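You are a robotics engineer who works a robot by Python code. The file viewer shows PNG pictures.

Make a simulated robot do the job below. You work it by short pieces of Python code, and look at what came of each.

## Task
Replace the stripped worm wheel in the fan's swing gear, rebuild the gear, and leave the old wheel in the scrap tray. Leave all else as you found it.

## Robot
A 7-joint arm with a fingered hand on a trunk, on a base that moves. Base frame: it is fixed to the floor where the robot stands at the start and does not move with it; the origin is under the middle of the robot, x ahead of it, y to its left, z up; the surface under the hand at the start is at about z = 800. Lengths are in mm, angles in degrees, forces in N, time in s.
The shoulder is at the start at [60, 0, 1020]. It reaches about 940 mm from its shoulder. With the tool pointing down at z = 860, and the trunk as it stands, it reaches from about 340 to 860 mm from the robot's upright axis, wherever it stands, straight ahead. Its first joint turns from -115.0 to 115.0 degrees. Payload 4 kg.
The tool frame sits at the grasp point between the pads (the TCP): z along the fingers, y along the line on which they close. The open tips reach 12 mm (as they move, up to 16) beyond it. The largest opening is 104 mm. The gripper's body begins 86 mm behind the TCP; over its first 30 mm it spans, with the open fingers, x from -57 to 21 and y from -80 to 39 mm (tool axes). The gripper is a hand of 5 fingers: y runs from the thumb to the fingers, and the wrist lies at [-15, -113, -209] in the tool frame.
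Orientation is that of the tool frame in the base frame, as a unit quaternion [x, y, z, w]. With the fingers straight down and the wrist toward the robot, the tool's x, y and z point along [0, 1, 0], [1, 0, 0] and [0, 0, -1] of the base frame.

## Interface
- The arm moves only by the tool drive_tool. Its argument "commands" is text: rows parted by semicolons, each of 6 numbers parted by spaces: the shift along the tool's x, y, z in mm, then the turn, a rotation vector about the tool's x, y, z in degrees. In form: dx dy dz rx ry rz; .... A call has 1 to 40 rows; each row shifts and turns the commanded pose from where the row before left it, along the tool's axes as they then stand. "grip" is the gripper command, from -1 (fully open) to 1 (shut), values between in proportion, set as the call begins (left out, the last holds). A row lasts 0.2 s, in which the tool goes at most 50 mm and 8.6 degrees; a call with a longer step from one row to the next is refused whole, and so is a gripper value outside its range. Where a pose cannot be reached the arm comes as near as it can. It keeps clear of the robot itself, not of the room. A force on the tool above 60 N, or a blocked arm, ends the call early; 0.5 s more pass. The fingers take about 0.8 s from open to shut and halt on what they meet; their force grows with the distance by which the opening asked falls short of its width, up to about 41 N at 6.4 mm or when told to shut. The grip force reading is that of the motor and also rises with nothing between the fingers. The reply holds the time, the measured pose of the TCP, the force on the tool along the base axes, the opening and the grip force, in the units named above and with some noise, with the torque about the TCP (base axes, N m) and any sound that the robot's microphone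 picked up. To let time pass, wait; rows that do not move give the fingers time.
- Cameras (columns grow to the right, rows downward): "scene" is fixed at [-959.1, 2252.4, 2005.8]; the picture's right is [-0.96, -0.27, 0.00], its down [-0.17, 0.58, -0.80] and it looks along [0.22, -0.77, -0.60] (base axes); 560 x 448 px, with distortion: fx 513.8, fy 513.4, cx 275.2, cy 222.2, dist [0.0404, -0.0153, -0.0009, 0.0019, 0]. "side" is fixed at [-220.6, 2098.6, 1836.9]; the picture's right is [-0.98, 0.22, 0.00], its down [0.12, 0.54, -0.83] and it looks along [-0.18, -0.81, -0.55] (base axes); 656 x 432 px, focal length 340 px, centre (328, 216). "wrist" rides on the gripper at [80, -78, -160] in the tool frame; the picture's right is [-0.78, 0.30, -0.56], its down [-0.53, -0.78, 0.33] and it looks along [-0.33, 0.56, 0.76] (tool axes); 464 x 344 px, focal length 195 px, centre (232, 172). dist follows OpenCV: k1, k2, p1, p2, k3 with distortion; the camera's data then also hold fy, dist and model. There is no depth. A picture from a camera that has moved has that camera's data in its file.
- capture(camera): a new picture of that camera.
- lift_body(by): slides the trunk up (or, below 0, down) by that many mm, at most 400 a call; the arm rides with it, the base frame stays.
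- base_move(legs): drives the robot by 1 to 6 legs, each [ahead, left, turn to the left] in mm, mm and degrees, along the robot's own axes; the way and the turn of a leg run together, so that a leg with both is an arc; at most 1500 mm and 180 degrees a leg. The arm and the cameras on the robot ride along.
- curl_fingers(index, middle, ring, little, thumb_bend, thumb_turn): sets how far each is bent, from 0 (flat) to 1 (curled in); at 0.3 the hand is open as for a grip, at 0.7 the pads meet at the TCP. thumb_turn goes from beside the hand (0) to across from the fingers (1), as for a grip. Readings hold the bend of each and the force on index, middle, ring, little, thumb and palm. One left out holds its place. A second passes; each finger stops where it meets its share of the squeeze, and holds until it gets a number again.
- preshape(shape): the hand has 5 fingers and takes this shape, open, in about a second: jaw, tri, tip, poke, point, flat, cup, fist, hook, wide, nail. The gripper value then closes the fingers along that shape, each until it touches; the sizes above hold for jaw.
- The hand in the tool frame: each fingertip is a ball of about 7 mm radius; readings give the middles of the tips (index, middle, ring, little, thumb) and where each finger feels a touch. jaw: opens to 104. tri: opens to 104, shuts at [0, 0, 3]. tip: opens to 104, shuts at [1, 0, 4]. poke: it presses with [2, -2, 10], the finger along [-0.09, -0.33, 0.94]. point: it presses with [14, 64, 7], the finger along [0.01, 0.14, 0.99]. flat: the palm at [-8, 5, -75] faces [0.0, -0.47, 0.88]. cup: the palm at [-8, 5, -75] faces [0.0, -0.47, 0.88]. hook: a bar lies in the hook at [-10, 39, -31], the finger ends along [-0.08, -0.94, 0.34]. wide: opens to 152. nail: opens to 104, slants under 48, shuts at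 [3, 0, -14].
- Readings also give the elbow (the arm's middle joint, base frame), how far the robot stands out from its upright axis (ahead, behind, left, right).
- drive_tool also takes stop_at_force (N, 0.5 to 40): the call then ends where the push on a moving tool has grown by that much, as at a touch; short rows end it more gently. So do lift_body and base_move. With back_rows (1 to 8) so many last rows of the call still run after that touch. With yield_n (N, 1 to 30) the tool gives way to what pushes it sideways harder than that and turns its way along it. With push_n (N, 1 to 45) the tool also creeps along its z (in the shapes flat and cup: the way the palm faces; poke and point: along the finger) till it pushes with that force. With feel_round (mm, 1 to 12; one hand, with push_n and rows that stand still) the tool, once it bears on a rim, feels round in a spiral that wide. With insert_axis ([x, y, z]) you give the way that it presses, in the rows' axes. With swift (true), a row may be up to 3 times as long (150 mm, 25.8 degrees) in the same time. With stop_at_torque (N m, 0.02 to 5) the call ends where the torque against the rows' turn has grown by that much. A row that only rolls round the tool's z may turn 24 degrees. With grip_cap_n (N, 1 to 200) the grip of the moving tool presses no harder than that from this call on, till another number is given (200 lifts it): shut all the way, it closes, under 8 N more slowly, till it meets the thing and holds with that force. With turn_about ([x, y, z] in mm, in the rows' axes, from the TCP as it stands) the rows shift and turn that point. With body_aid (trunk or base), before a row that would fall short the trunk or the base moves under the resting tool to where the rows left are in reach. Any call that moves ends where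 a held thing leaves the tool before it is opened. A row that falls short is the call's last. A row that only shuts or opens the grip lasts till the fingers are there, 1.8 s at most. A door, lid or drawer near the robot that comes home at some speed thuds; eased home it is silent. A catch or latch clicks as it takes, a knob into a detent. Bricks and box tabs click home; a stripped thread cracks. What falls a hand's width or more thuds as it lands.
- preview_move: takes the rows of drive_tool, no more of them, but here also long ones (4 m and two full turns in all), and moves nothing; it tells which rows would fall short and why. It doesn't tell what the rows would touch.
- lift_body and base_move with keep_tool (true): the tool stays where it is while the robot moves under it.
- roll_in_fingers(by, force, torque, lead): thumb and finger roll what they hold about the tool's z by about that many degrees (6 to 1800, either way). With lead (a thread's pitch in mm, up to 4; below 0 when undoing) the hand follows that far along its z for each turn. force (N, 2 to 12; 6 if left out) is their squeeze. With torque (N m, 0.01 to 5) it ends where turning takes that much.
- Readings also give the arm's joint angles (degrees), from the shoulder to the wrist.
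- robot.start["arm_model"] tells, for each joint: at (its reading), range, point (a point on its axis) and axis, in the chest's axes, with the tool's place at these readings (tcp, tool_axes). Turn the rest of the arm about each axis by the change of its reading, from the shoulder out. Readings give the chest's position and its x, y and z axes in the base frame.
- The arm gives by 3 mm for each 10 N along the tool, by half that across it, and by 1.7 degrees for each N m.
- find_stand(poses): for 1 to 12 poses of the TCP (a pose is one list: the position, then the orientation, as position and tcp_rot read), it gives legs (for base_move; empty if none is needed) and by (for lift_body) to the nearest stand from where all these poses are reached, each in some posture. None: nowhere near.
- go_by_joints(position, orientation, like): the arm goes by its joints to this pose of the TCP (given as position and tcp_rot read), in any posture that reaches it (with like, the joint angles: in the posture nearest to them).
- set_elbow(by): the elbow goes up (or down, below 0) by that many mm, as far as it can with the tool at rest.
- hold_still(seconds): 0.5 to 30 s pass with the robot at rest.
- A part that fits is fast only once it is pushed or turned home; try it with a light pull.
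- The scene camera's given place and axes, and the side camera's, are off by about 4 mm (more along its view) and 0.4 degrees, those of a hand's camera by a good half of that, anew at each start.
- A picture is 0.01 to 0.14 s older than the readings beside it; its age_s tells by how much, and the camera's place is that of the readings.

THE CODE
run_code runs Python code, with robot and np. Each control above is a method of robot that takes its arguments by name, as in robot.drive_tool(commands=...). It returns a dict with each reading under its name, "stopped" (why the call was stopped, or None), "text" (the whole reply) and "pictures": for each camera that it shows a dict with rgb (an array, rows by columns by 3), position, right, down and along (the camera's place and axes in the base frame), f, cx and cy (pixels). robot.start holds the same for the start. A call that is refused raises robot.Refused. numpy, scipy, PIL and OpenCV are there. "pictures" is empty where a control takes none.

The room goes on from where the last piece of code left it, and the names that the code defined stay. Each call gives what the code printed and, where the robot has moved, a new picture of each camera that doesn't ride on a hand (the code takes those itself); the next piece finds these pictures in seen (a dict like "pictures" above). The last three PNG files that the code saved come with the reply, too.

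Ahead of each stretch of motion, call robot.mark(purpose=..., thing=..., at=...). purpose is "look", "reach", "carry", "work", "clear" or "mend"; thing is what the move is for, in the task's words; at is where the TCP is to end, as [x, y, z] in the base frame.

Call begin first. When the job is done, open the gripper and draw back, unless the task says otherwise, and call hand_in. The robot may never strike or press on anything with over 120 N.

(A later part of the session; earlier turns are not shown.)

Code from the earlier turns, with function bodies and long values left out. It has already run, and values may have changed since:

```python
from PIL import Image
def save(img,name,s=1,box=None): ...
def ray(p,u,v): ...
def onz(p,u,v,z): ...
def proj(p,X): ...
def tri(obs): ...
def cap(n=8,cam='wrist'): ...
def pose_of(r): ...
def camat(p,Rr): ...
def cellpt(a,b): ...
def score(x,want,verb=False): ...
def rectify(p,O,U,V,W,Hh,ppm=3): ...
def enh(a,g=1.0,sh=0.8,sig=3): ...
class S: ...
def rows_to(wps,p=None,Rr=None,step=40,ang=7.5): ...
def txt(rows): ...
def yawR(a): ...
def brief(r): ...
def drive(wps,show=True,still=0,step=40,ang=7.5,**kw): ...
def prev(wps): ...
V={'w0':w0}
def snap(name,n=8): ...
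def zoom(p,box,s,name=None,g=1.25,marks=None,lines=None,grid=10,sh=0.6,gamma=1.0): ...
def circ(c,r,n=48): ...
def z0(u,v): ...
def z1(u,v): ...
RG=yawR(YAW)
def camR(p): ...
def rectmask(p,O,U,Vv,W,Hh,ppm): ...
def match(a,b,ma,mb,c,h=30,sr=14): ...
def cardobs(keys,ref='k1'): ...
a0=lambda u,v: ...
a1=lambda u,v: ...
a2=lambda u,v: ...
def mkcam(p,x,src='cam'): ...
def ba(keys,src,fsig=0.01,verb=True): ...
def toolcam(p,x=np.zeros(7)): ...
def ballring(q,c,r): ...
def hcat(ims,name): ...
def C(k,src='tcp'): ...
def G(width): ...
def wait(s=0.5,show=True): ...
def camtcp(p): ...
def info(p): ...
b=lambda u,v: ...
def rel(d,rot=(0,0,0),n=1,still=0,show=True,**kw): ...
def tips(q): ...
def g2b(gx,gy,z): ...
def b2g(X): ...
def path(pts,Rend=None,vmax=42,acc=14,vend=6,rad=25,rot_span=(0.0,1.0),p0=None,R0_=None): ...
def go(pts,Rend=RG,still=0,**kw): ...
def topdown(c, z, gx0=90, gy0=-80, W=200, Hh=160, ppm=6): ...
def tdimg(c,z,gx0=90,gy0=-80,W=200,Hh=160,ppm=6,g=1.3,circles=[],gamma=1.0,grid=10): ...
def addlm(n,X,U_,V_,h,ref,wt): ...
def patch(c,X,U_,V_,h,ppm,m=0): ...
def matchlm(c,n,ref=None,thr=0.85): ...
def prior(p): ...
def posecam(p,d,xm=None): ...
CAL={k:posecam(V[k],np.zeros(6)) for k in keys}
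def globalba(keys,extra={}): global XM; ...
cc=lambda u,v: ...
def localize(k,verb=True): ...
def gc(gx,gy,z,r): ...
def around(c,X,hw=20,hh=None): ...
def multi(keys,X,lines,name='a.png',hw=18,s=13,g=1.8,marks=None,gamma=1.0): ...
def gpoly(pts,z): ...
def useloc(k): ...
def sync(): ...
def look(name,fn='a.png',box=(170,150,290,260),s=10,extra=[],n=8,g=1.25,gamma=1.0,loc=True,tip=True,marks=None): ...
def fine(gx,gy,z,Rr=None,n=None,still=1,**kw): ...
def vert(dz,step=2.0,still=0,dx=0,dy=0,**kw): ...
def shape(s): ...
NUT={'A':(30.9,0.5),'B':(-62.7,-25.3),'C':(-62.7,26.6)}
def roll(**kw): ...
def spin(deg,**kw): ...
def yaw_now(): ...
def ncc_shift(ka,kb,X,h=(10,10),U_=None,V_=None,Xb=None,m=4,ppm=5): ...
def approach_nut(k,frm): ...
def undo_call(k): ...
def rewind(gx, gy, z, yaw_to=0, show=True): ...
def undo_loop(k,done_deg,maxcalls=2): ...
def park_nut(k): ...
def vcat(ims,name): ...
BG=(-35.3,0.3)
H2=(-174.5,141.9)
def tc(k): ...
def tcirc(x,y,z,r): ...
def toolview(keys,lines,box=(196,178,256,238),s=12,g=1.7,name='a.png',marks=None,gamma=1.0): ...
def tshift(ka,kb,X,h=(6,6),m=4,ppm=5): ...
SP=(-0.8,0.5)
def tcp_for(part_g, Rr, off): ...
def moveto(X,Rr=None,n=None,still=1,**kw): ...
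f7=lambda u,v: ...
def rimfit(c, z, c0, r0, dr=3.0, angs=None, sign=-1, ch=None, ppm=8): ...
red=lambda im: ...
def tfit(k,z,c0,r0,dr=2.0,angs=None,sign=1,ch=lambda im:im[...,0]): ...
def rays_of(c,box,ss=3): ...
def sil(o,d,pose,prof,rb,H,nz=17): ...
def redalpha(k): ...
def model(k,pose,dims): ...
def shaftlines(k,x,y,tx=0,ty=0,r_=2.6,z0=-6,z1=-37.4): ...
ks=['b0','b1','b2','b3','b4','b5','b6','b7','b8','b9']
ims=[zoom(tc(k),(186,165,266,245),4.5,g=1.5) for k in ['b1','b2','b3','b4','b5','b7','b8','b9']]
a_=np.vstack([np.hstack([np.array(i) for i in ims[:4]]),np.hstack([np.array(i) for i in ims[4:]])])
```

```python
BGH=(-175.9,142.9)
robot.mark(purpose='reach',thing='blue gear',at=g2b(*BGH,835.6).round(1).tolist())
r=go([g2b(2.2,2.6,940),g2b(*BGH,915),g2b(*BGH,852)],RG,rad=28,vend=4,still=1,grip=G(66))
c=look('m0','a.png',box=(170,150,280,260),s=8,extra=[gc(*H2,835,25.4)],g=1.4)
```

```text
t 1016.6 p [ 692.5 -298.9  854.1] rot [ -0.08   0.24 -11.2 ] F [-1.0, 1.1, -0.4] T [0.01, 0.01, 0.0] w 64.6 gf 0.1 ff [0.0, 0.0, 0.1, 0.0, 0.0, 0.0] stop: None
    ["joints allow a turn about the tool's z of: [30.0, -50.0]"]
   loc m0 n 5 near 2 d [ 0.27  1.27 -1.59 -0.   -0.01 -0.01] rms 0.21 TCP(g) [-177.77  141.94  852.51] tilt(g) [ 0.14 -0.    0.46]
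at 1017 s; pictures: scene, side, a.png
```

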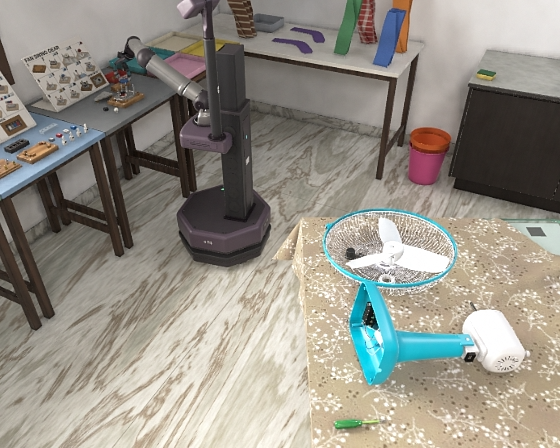

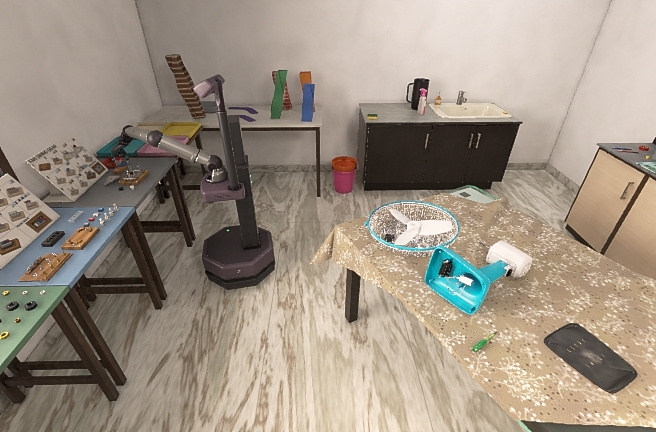

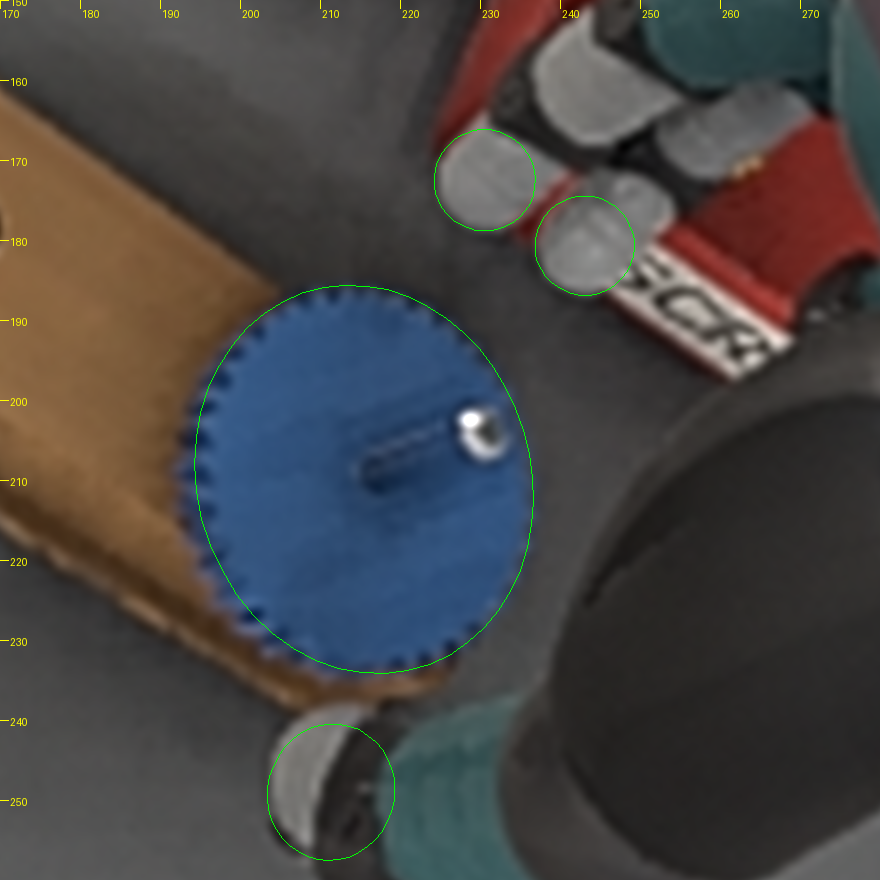

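```python
fine(*BGH,835.4,RG,n=4,stop_at_force=3)
c=look('m1',None)
for k in('b2','b8','b9'): print(k,tshift(k,'m1',[1.2,-0.8,-26],h=(4,4)),tshift(k,'m1',[18,-10,1],h=(9,12)))
toolview(['b8','m1'],[tcirc(1.2,-0.8,0,25.4),tcirc(1.2,-0.8,-26,2.6)],box=(196,172,262,244),s=10,g=1.6)
```

```text
t 1017.9 p [ 693.4 -296.3  837.1] rot [  0.08  -0.24 -10.71] F [0.5, -1.0, 0.0] T [0.0, -0.02, 0.02] w 64.6 gf 0.3 ff [0.0, 0.0, 0.0, 0.1, 0.0, 0.1] stop: None
    ["joints allow a turn about the tool's z of: [30.0, -50.0]"]
   loc m1 n 3 near 2 d [ 0.65  0.14 -0.51 -0.   -0.01 -0.02] rms 0.27 TCP(g) [-176.09  142.92  836.59] tilt(g) [-0.11  0.15 -0.05]
b2 [ 1.61 -1.67  0.97] [1.7  5.73 0.75]
b8 [ 1.49 -1.29  0.97] [ 0.86 -0.63  0.92]
b9 [ 1.58 -0.88  0.97] [ 0.98 -0.45  0.96]
at 1018 s; pictures: scene, side, a.png
```

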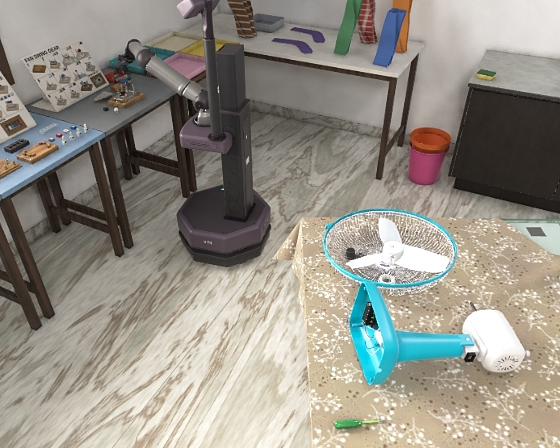

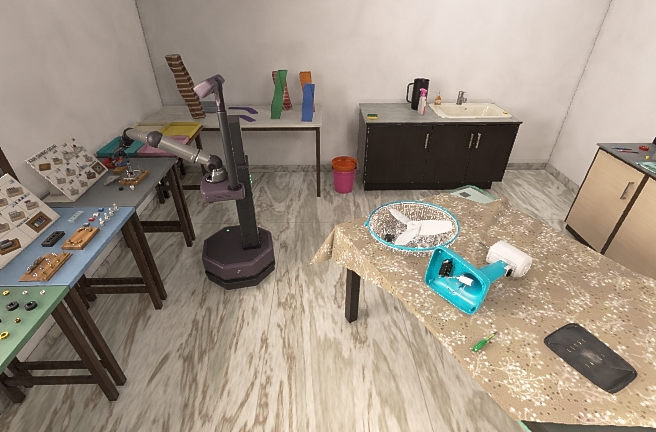

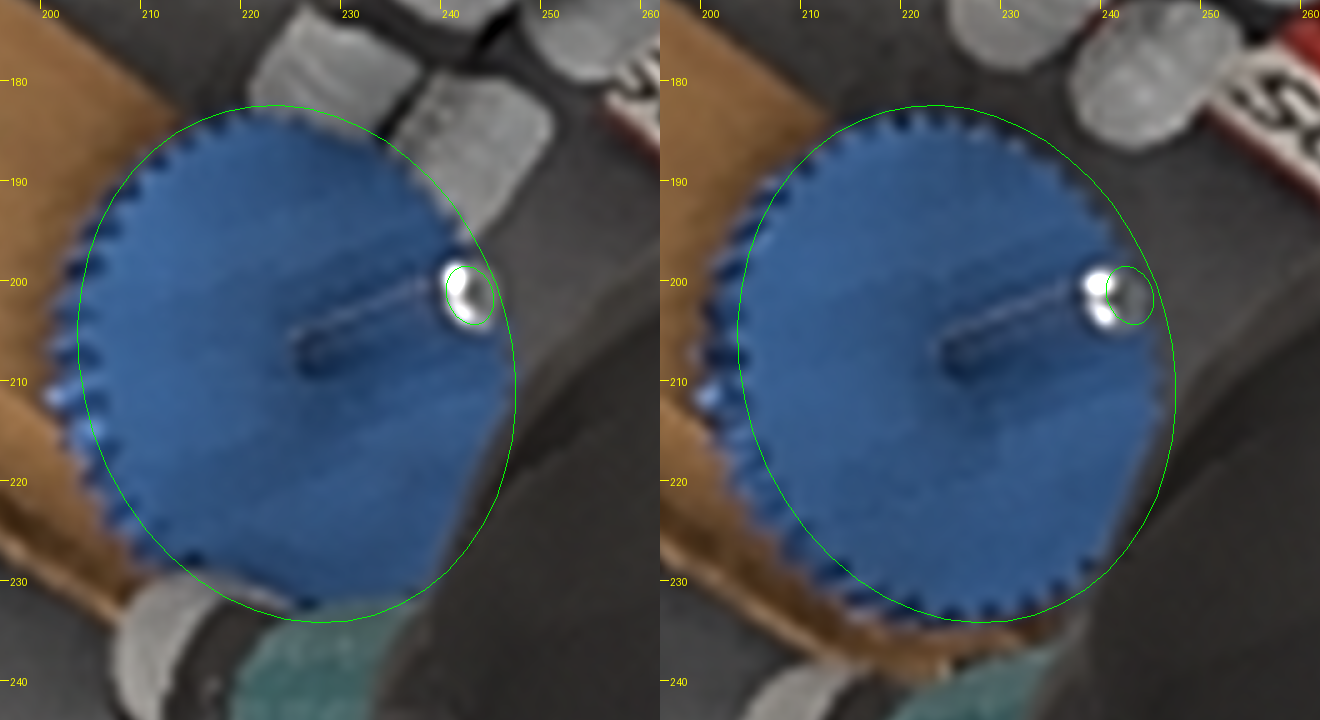

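```python
r=rel([0.6,-0.2,1.1],n=1,still=1)
r=rel([0,0,0],still=2,grip=1,grip_cap_n=4.5)
c=look('m2',None)
for k in('b2','b8','m1'): print(k,tshift(k,'m2',[1.2,-0.8,-26],h=(4,4)),tshift(k,'m2',[1.2,-0.8,0],h=(5,5)),tshift(k,'m2',[20,-6,1],h=(7,9)))
toolview(['b8','m2'],[tcirc(1.2,-0.8,0,25.4),tcirc(1.2,-0.8,-26,2.6)],box=(196,172,262,244),s=10,g=1.6)
```

```text
t 1018.5 p [ 693.9 -294.6  836.4] rot [  0.08  -0.24 -10.71] F [-0.7, -0.1, -0.1] T [0.02, 0.02, -0.01] w 64.6 gf 0.0 ff [0.1, 0.0, 0.0, 0.1, 0.1, 0.1] stop: None
    ["joints allow a turn about the tool's z of: [30.0, -50.0]"]
   tips [9.0, 39.8, 4.9] [-8.5, 39.5, 3.9] [0.5, -41.5, 3.5]
t 1020.3 p [ 693.9 -294.5  836.4] rot [  0.08  -0.24 -10.71] F [-0.5, 0.5, 0.0] T [-0.03, -0.01, 0.01] w 43.9 gf 4.4 ff [1.9, 2.2, 0.1, 0.0, 3.9, 0.0] stop: None
    ['mean force: [-0.18, 0.06, 0.07]', 'touch: [[6.7, 22.2, 3.9], [-8.2, 22.8, 3.8], -, -, [-0.4, -24.6, 2.7]]', "joints allow a turn about the tool's z of: [30.0, -50.0]"]
   tips [7.4, 28.0, 3.9] [-8.0, 27.6, 4.2] [0.3, -31.1, 2.7]
   loc m2 n 3 near 2 d [ 0.   -0.57 -1.37 -0.   -0.   -0.03] rms 0.3 TCP(g) [-175.04  142.58  835.03] tilt(g) [-0.22  0.21 -0.06]
b2 [-0.4   0.58  0.95] [-0.1   0.37  0.91] [-0.52  0.69  0.78]
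b8 [-0.55  0.92  0.98] [-0.66  0.82  0.96] [-0.66  0.45  0.85]
m1 [-2.04  2.2   0.98] [-2.03  1.95  0.95] [-1.65  0.91  0.78]
at 1020 s; pictures: scene, side, a.png
```

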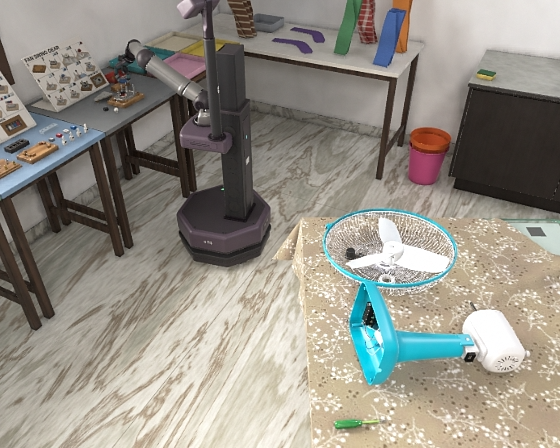

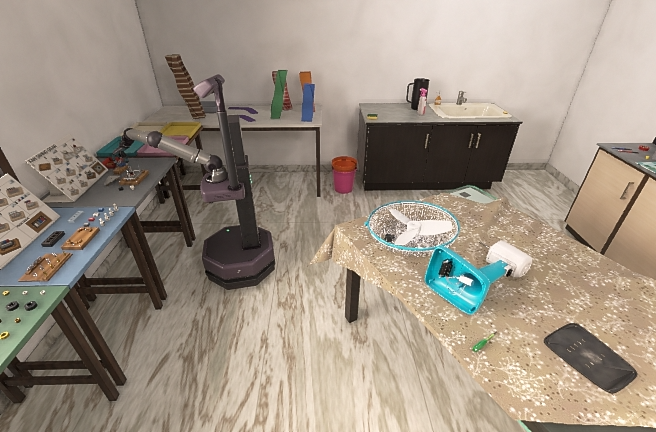

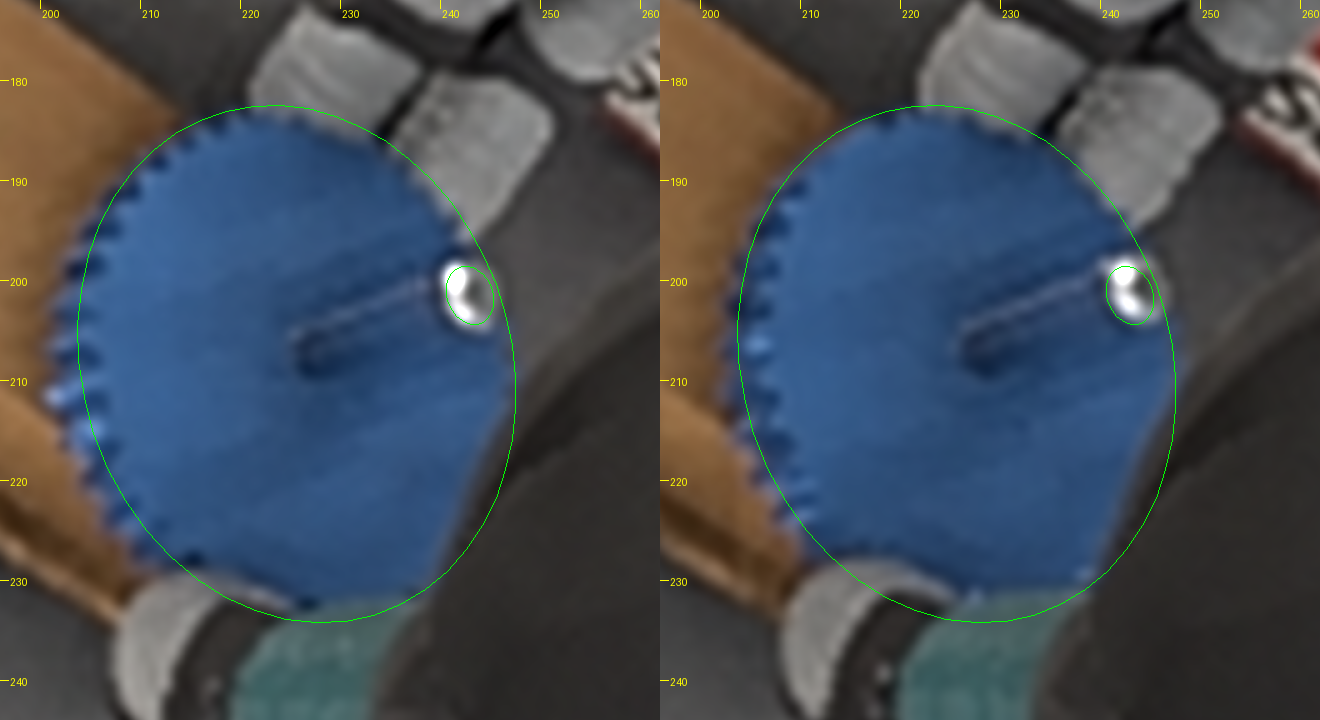

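```python
BT=(-35.8,0.35)
robot.mark(purpose='carry',thing='blue gear',at=g2b(*BT,858.2).round(1).tolist())
sync();g0=b2g(S.p)
r=drive([(g2b(g0[0]-0.4,g0[1],843),None,4),(g2b(g0[0]-0.4,g0[1],862),None,7)])
r=go([g2b(g0[0]-0.4,g0[1],928),g2b(*BT,932),g2b(*BT,897)],RG,rad=30,vmax=36,acc=12,vend=4,still=1)
c=look('m3',None)
for k in('b2','b4','m2'): print(k,tshift(k,'m3',[1.2,-0.8,-26],h=(4,4)),tshift(k,'m3',[1.2,-0.8,0],h=(5,5)))
toolview(['b4','m3'],[tcirc(1.2,-0.8,0,25.4),tcirc(1.2,-0.8,-26,2.6)],box=(180,165,262,244),s=9,g=1.4)
```

```text
t 1022.0 p [ 693.3 -295.9  862.2] rot [  0.08  -0.24 -10.71] F [-0.4, -0.4, -0.4] T [0.02, 0.04, 0.01] w 43.9 gf 4.7 ff [1.9, 2.3, 0.1, 0.0, 4.1, 0.0] stop: None
    ['touch: [[6.9, 22.9, 3.9], [-7.9, 22.9, 3.2], -, -, [-1.1, -25.1, 4.1]]', "joints allow a turn about the tool's z of: [30.0, -50.0]"]
t 1024.7 p [ 581.2 -130.   898.1] rot [ -0.32   0.16 -10.71] F [0.2, 0.6, -0.8] T [0.01, 0.0, -0.01] w 43.6 gf 4.1 ff [1.9, 2.3, 0.0, 0.0, 3.9, 0.0] stop: None
    ['touch: [[6.9, 22.8, 4.2], [-8.1, 23.1, 3.7], -, -, [-0.9, -24.7, 2.8]]', "joints allow a turn about the tool's z of: [30.0, -120.0]"]
   loc m3 n 35 near 18 d [-0.84 -0.73  0.18 -0.01 -0.01 -0.01] rms 0.27 TCP(g) [-34.64   0.5  898.28] tilt(g) [ 0.09 -0.16 -0.05]
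b2 [0.53 0.52 0.89] [-0.3   0.5   0.94]
b4 [-0.71  0.49  0.9 ] [-1.04  0.63  0.97]
m2 [ 0.84 -0.06  0.95] [ 0.03 -0.13  0.96]
at 1025 s; pictures: scene, side, a.png
```

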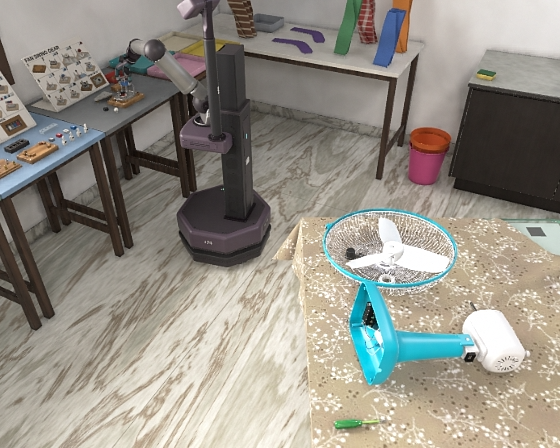

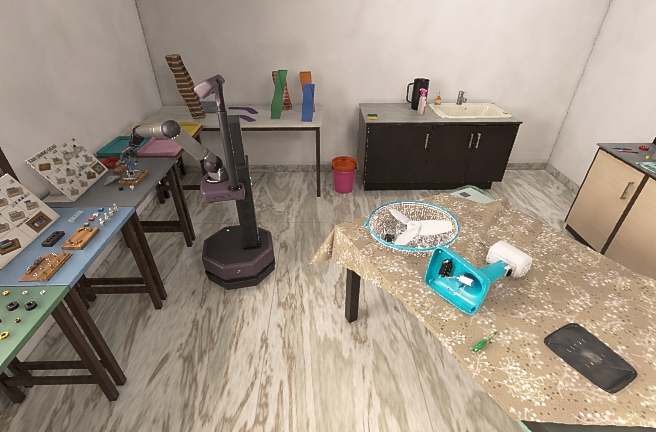

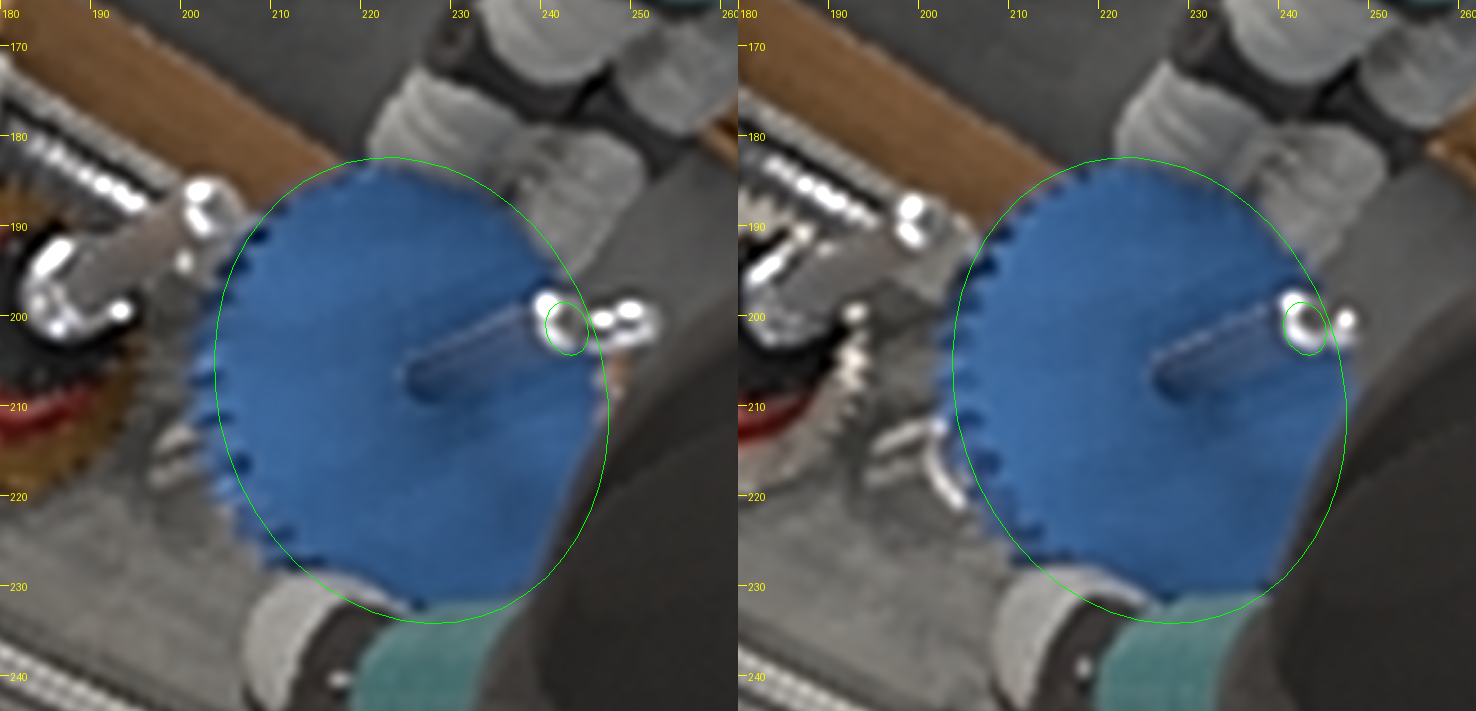

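```python
BT=(-35.4,0.4)
fine(*BT,880,RG,n=4,stop_at_force=2.5)
c=look('m4',None)
for k in('b2','m3'): print(k,tshift(k,'m4',[1.2,-0.8,-26],h=(4,4)),tshift(k,'m4',[1.2,-0.8,0],h=(5,5)))
toolview(['b3','m4'],[tcirc(1.2,-0.8,0,25.4),tcirc(1.2,-0.8,-26,2.6)],box=(180,165,262,244),s=9,g=1.4)
```

```text
t 1026.1 p [ 581.5 -130.8  878.8] rot [ -0.32   0.16 -10.71] F [-1.0, 0.0, -0.4] T [-0.03, -0.01, 0.02] w 43.6 gf 4.9 ff [1.8, 2.2, 0.0, 0.0, 3.9, 0.1] stop: None
    ['touch: [[6.8, 23.8, 4.2], [-8.3, 23.1, 4.1], -, -, [-1.0, -24.9, 3.5]]', "joints allow a turn about the tool's z of: [30.0, -130.0]"]
   loc m4 n 29 near 15 d [-0.79 -0.52  1.03 -0.02 -0.06 -0.  ] rms 0.27 TCP(g) [-35.15   0.95 879.83] tilt(g) [ 0.14 -0.17 -0.05]
b2 [0.39 0.56 0.93] [-0.32  0.62  0.94]
m3 [ 0.05 -0.02  0.9 ] [-0.01 -0.    1.  ]
at 1026 s; pictures: scene, side, a.png
```

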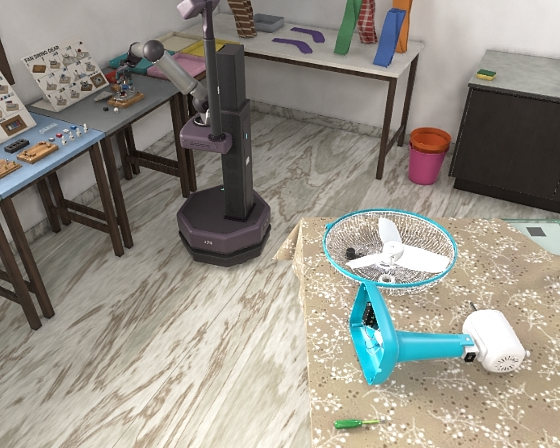

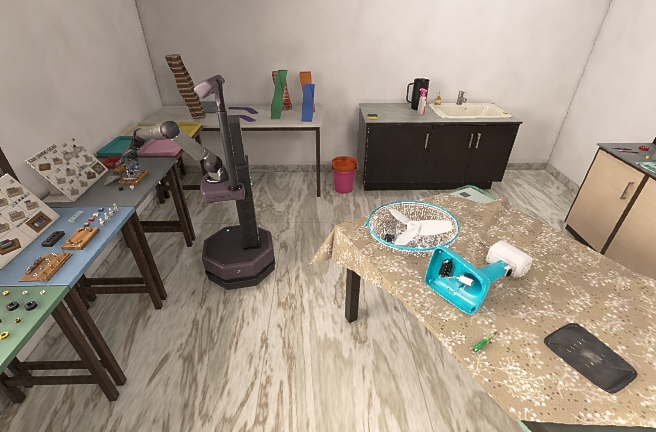

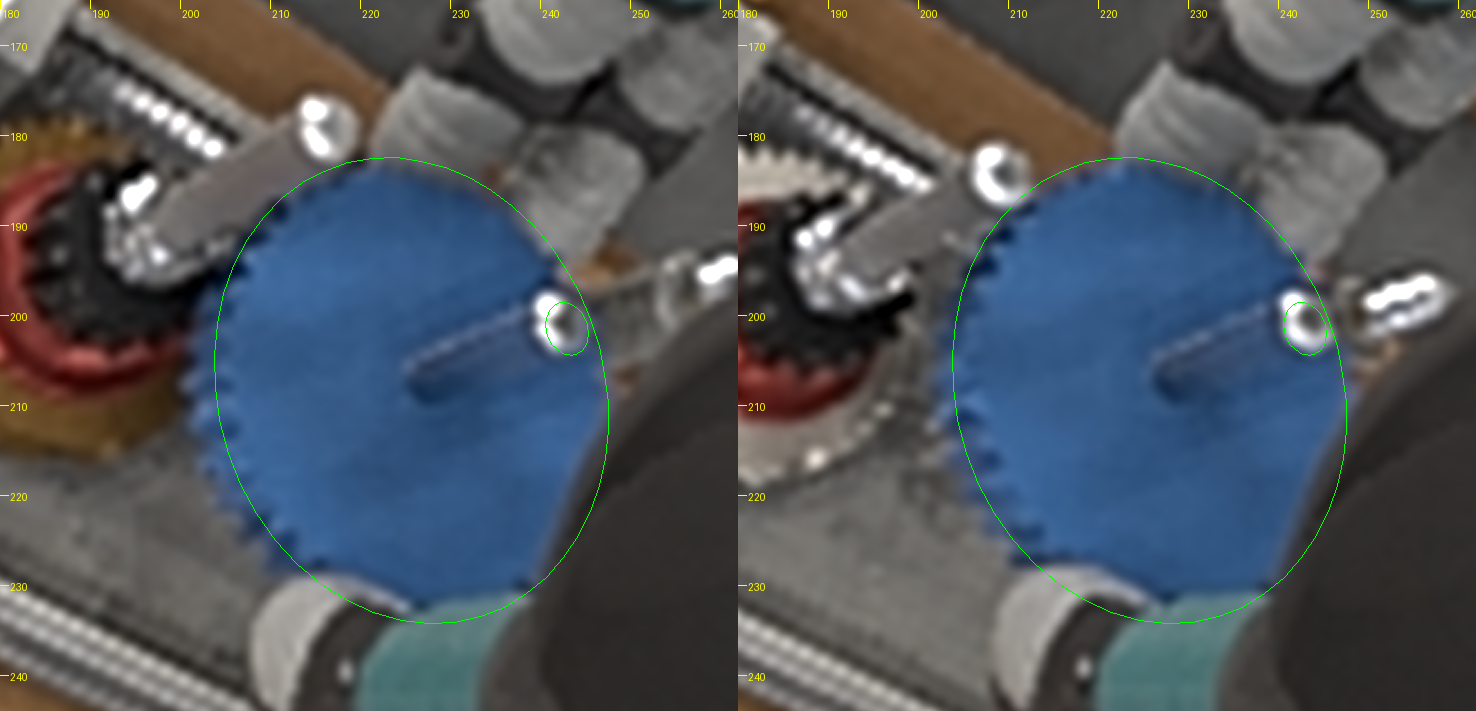

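```python
sync()
r=drive([(g2b(-35.4,0.45,878),None,1.0),(g2b(-35.5,0.45,856),None,1.1)],stop_at_force=2)
c=look('m5',None)
for k in('b2','m3'): print(k,tshift(k,'m5',[1.2,-0.8,-26],h=(4,4)),tshift(k,'m5',[1.2,-0.8,0],h=(5,5)))
toolview(['b2','m5'],[tcirc(1.2,-0.8,0,25.4),tcirc(1.2,-0.8,-26,2.6)],box=(180,165,262,244),s=9,g=1.4)
```

```text
t 1031.5 p [ 580.8 -132.3  859.1] rot [ -0.32   0.32 -10.71] F [-0.4, -1.5, 0.3] T [-0.02, -0.03, 0.0] w 42.6 gf 4.2 ff [2.2, 2.0, 0.0, 0.0, 3.7, 0.0] stop: stopped in row 23: the force on the tool changed by as much as was asked; the commanded pose now lies on the row's line, as far along as the tool got
    ['touch: [[8.1, 22.9, 5.1], [-8.1, 23.6, 4.3], -, -, [0.6, -24.8, 3.3]]', "joints allow a turn about the tool's z of: [30.0, -130.0]", "stopped in row 23: the force on the tool changed by as much as was asked; the commanded pose now lies on the row's line, as far along as the tool got"]
   loc m5 n 25 near 14 d [-0.72  0.9  -0.99 -0.   -0.01  0.02] rms 0.27 TCP(g) [-35.35   0.35 858.11] tilt(g) [ 0.18 -0.12 -0.05]
b2 [-0.71  0.22  0.97] [-0.29  0.12  0.95]
m3 [-1.1  -0.36  0.83] [-0.11 -0.11  0.96]
at 1031 s; pictures: scene, side, a.png
```

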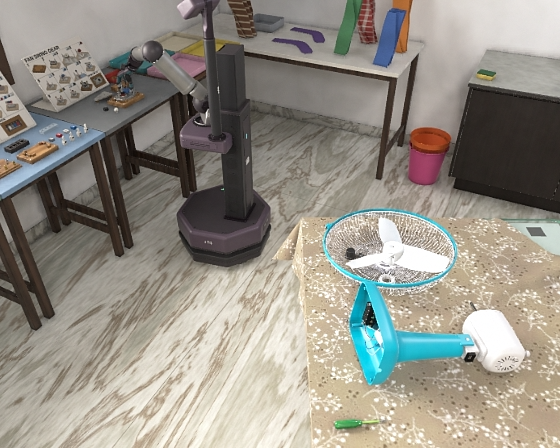

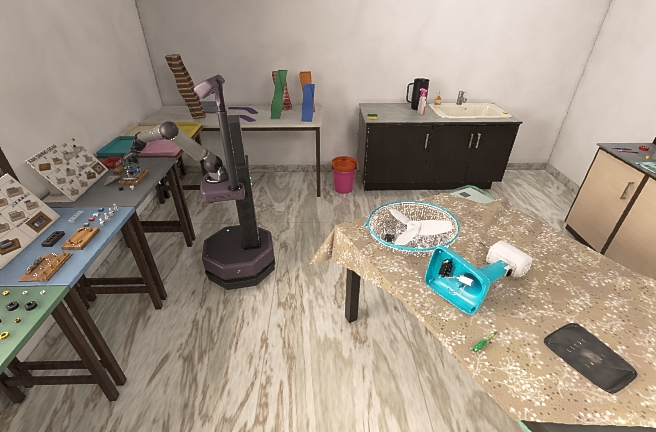

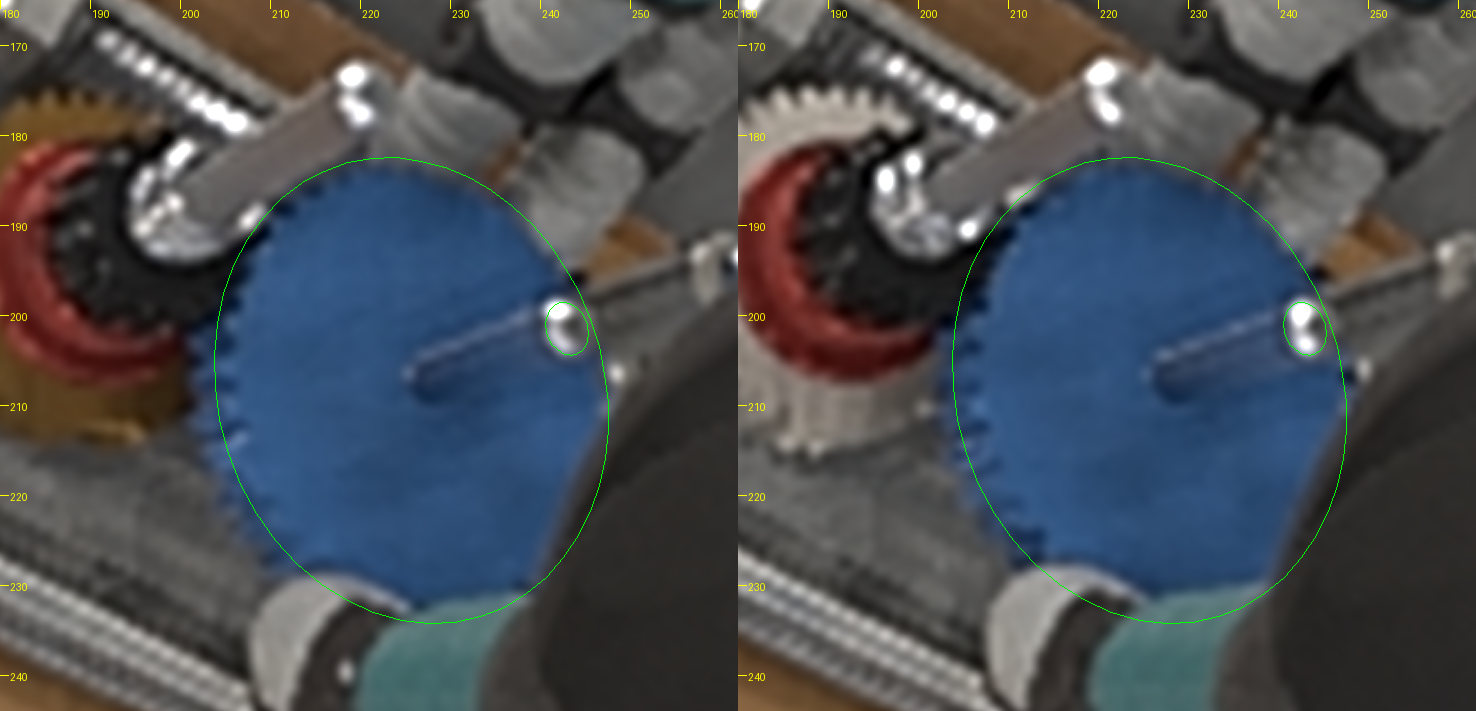

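```python
robot.mark(purpose='clear',thing='blue gear',at=g2b(-35.4,0.4,925).round(1).tolist())
rel([0,0,-0.3],still=1,grip=G(64))
c=look('m6',None)
for X,h in [((*BG,858),(5,5)),((*BG,884),(4,4)),((*SP,896),(4,4)),((*SP,861),(6,6))]:
    print(X,ncc_shift('b1','m6',g2b(*X),h))
ims=[zoom(CAL[k],(180,165,262,244),9,g=1.4,lines=[gc(*BG,858,25.4),gc(*BG,884,2.6)]) for k in('b1','m6')]
hcat(ims,'a.png')
ks=['v0','v1','v2','v3','v4','v5','v6','v7','v8']
for k in ks: print(k,b2g(CAL[k]['tcp'][0]),(RG.inv()*CAL[k]['tcp'][1]).as_rotvec(degrees=True),V[k]['r']['width'],V[k]['r']['fingertips'][0],V[k]['r']['fingertips'][1],V[k]['r']['fingertips'][4],V[k]['r']['finger forces'])
ims=[zoom(tc(k),(160,150,280,250),4,g=1.2) for k in ['v2','v3','v4','v5','v7','v8']]
a_=np.vstack([np.hstack([np.array(i) for i in ims[:3]]),np.hstack([np.array(i) for i in ims[3:]])]);Image.fromarray(a_).save('b.png')
```

```text
t 1033.3 p [ 580.4 -132.4  859.4] rot [ -0.32   0.16 -10.71] F [-0.4, -0.2, 0.2] T [0.0, -0.03, -0.01] w 64.8 gf 0.0 ff [0.0, 0.0, 0.7, 0.0, 0.1, 0.0] stop: None
    ['touch: [-, -, [-29.0, 25.0, -26.9], -, -]', "joints allow a turn about the tool's z of: [30.0, -130.0]"]
   tips [9.2, 39.6, 3.4] [-9.1, 39.1, 3.6] [-0.7, -39.8, 2.8]
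   loc m6 n 24 near 13 d [-0.74  0.95 -0.91  0.01  0.01 -0.04] rms 0.23 TCP(g) [-35.48  -0.05 858.49] tilt(g) [ 0.13 -0.18 -0.05]
(-35.3, 0.3, 858) [0.45 0.47 0.94]
(-35.3, 0.3, 884) [0.69 0.41 0.94]
(-0.8, 0.5, 896) [0.41 0.52 0.98]
(-0.8, 0.5, 861) [0.79 0.33 0.9 ]
v0 [-24.11   0.77 928.81] [ 0.01 -0.   -0.04] 101.1 [8.0, 57.9, 2.4] [-8.4, 54.4, 5.6] [0.4, -60.8, 1.4] [0.0, 0.0, 0.0, 0.0, 0.0, 0.0]
v1 [-27.27   0.61 886.68] [ 0.    0.02 -0.08] 70.2 [9.4, 42.5, 4.1] [-9.3, 42.2, 3.7] [0.6, -43.2, 3.0] [0.1, 0.0, 0.0, 0.0, 0.0, 0.0]
v2 [-26.7    0.82 877.86] [-0.04 -0.01 -0.02] 70.2 [9.4, 42.5, 4.1] [-9.3, 42.2, 3.7] [0.6, -43.2, 3.0] [0.0, 0.1, 0.1, 0.1, 0.1, 0.0]
v3 [-26.     0.98 877.26] [-0.08  0.02 -0.1 ] 49.1 [8.5, 28.1, 4.4] [-9.2, 31.7, 4.2] [-0.9, -33.7, 3.6] [2.7, 3.5, 0.0, 0.0, 5.1, 0.0]
v4 [-26.2    1.49 890.08] [ 0.01  0.02 -0.06] 48.6 [8.5, 28.1, 4.4] [-9.2, 31.7, 4.2] [-0.9, -33.7, 3.6] [3.3, 3.5, 0.0, 0.1, 4.9, 0.0]
v5 [-25.73   1.87 907.14] [-0.   -0.06 -0.02] 47.8 [9.1, 27.8, 4.0] [-9.2, 31.7, 4.2] [-0.4, -33.4, 3.3] [2.1, 3.2, 0.0, 0.1, 5.7, 0.0]
v6 [ 12.92 132.72 824.61] [-0.13 -0.04  0.42] 47.3 [9.1, 27.8, 4.0] [-9.2, 31.7, 4.2] [-0.2, -34.4, 3.0] [2.3, 3.0, 0.0, 0.0, 5.4, 0.0]
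v7 [ 15.98 134.44 820.83] [ 0.01 -0.07  0.49] 47.9 [9.1, 27.8, 4.0] [-9.2, 31.7, 4.2] [1.1, -33.8, 2.8] [2.3, 3.4, 0.0, 0.1, 5.6, 0.1]
v8 [ 16.16 134.39 820.84] [-0.01 -0.05  0.48] 69.0 [9.3, 40.8, 4.4] [-8.4, 41.8, 4.3] [-0.5, -43.0, 3.2] [0.1, 0.0, 0.0, 0.0, 0.0, 0.0]
at 1033 s; pictures: scene, side, a.png, b.png
```

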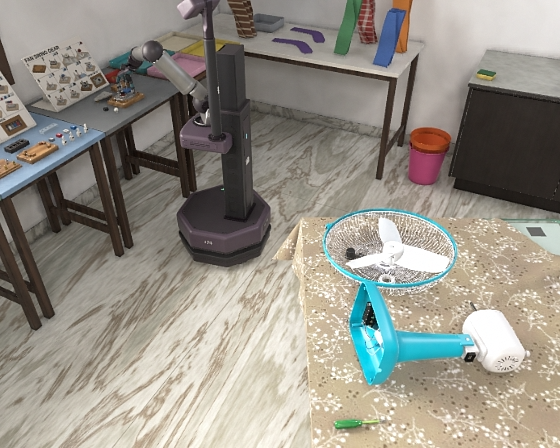

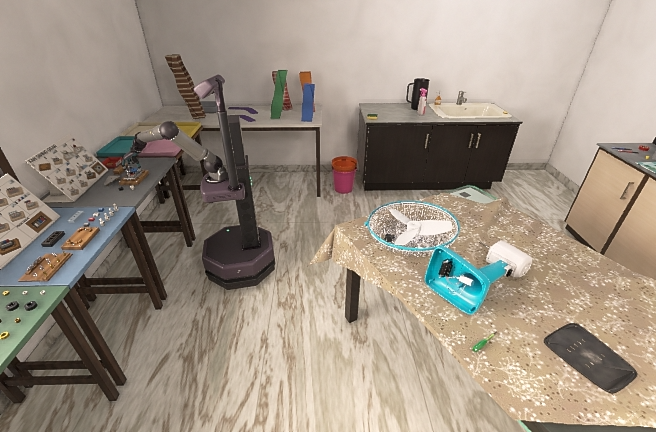

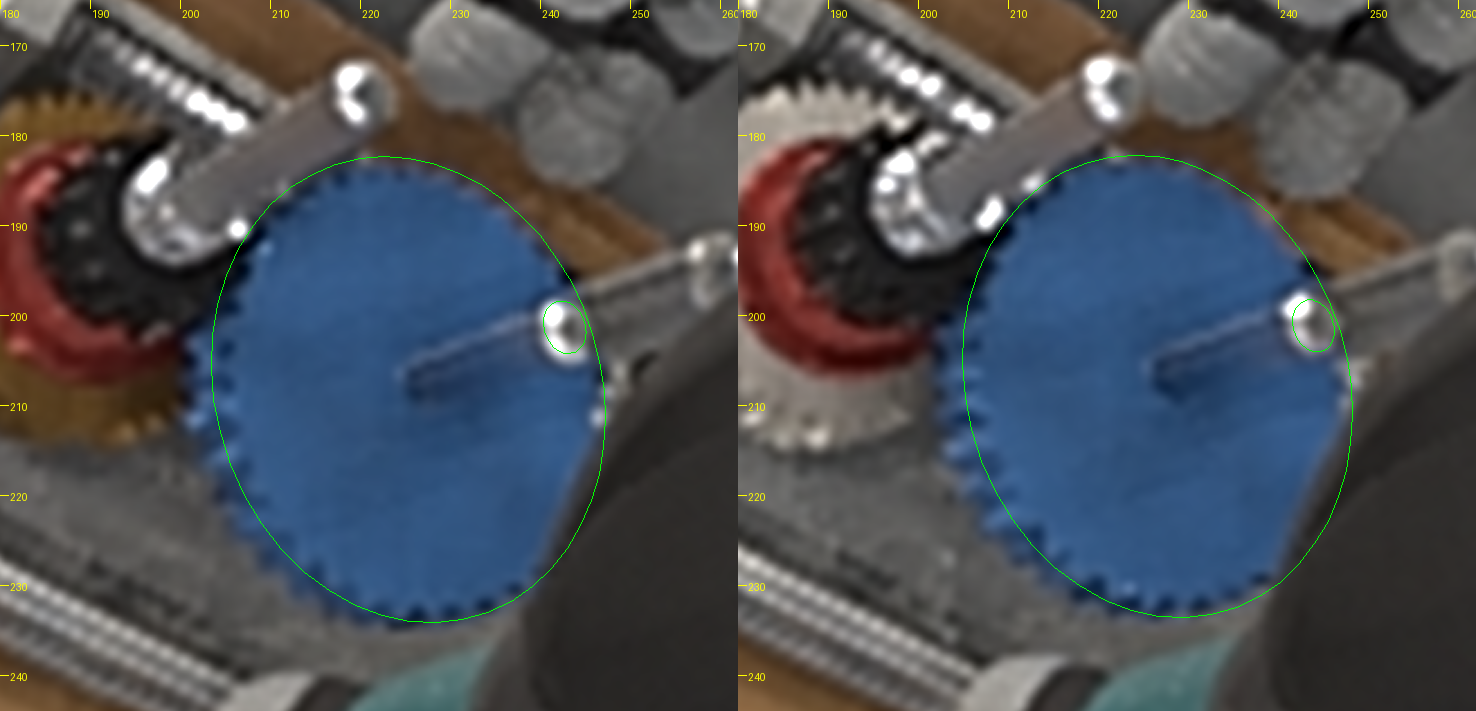

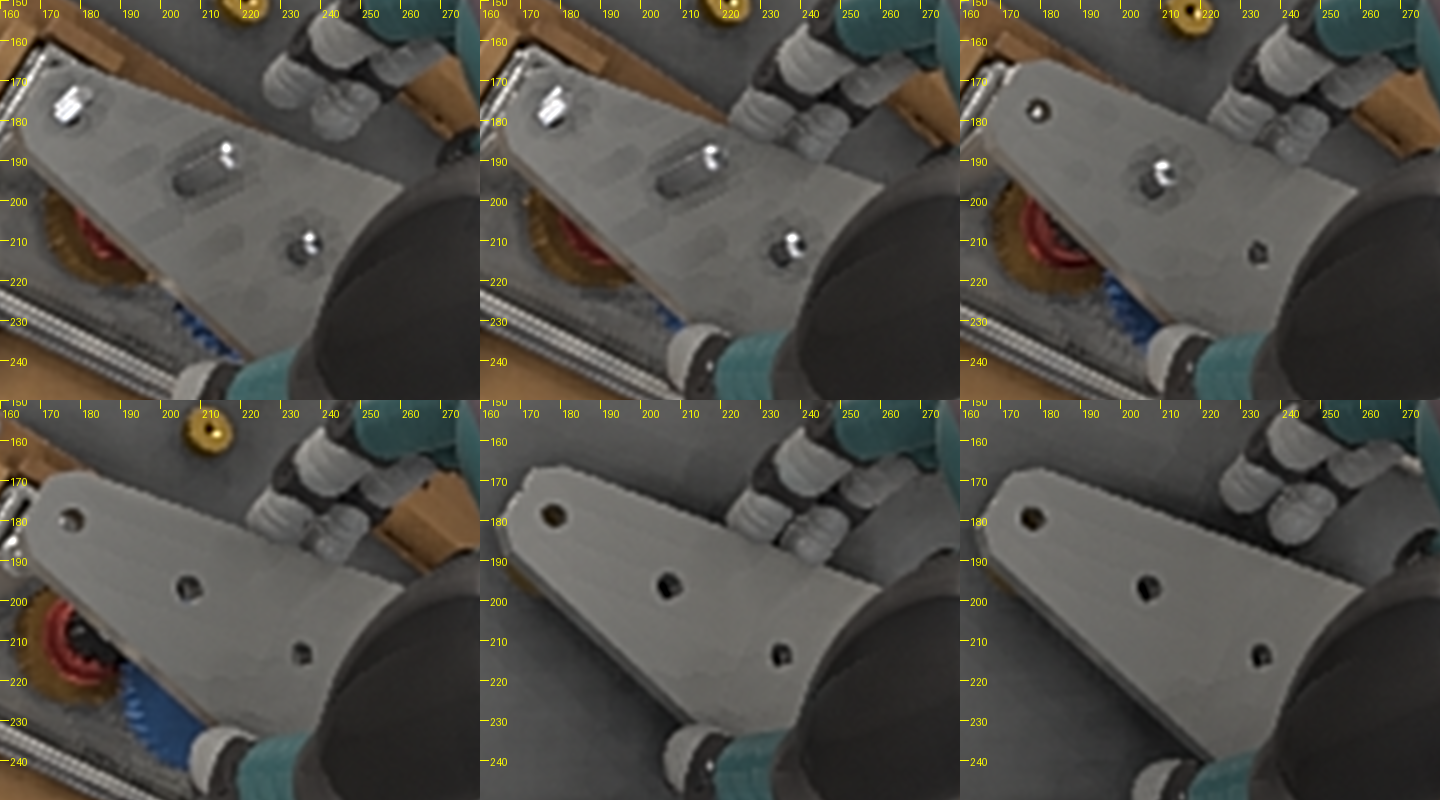

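```python
CV=(16.1,134.4)
robot.mark(purpose='reach',thing='cover',at=g2b(*CV,819).round(1).tolist())
r=go([g2b(-35.4,0.2,935),g2b(*CV,905),g2b(*CV,838)],RG,rad=25,vend=4,still=1,grip=G(69))
c=look('o0','a.png',box=(130,130,290,270),s=6,g=1.2,extra=[gc(CV[0]+26+x,CV[1]-1+y,818,3) for x,y in [NUT['A'],SP,BG,NUT['B'],NUT['C']]])
```

```text
t 1035.8 p [ 719.6 -107.3  838.8] rot [ -0.16  -0.16 -10.62] F [0.4, -0.6, 0.8] T [0.0, -0.02, 0.05] w 69.5 gf 0.0 ff [0.0, 0.0, 0.1, 0.0, 0.1, 0.0] stop: None
    ["joints allow a turn about the tool's z of: [20.0, -80.0]"]
   loc o0 n 17 near 1 d [ 0.8   1.57 -0.35 -0.01  0.01  0.  ] rms 0.08 TCP(g) [ 15.93 133.46 838.45] tilt(g) [ 0.   -0.1  -0.12]
at 1036 s; pictures: scene, side, a.png
```

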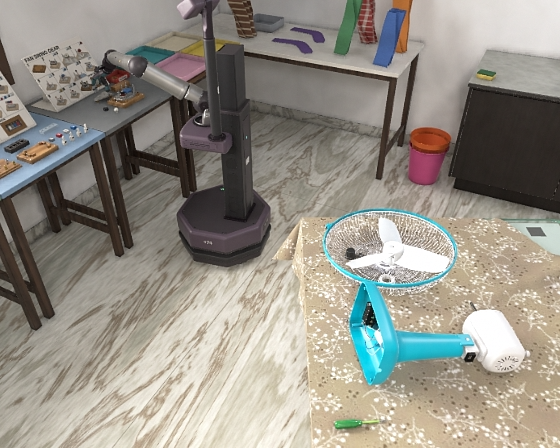

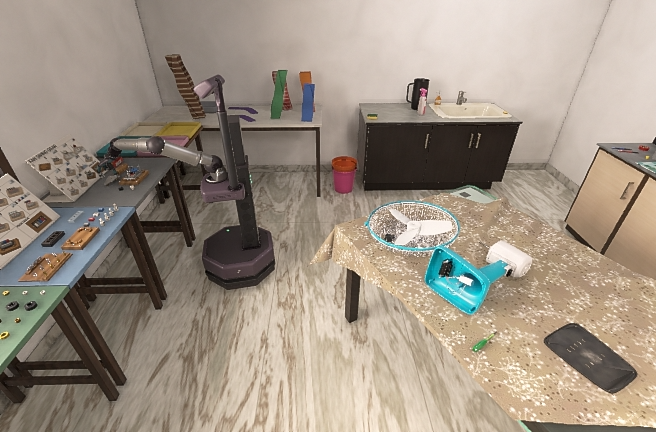

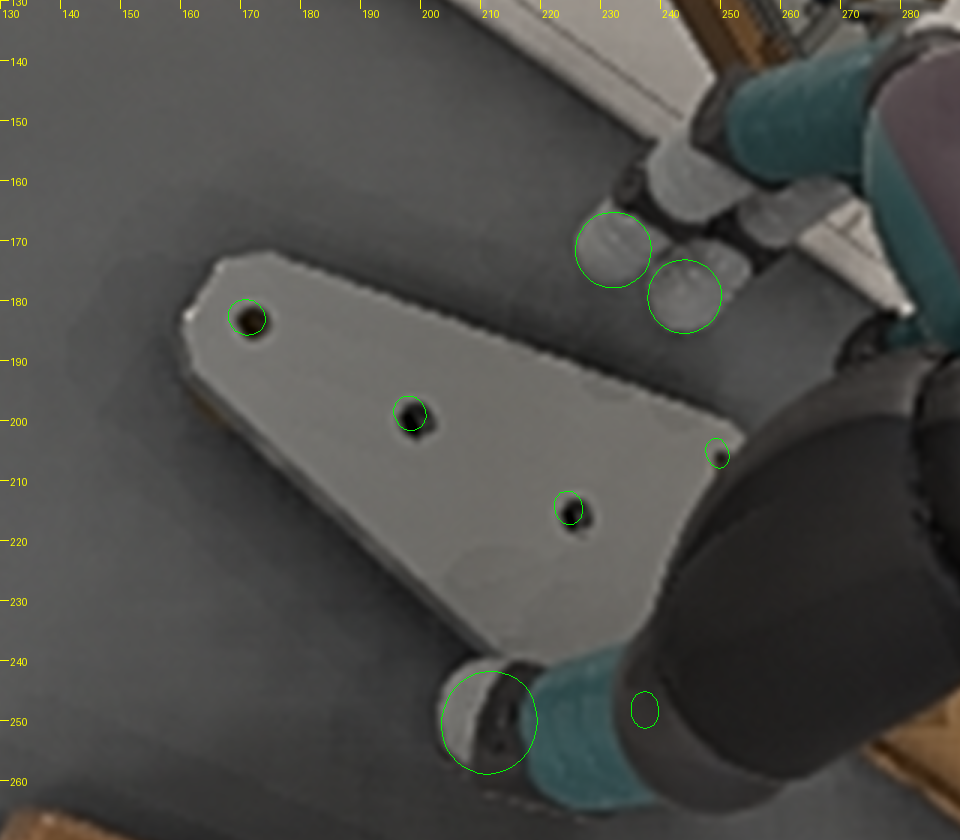

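```python
pins=[(*NUT['A'],3),(*SP,3),(*BG,3),(*NUT['B'],3),(*NUT['C'],3)]
ims=[tdimg(CAL[k],877,gx0=50,gy0=-45,W=130,Hh=90,ppm=5.5,g=1.3,circles=pins) for k in('v0','v2')]
ims2=[tdimg(CAL['v4'],889.8,gx0=50,gy0=-45,W=130,Hh=90,ppm=5.5,g=1.3,circles=pins),tdimg(CAL['v5'],906.8,gx0=50,gy0=-45,W=130,Hh=90,ppm=5.5,g=1.3,circles=pins)]
Image.fromarray(np.vstack([np.hstack([np.array(i) for i in ims]),np.hstack([np.array(i) for i in ims2])])).save('a.png')
```

```text
at 1036 s; pictures: a.png
```

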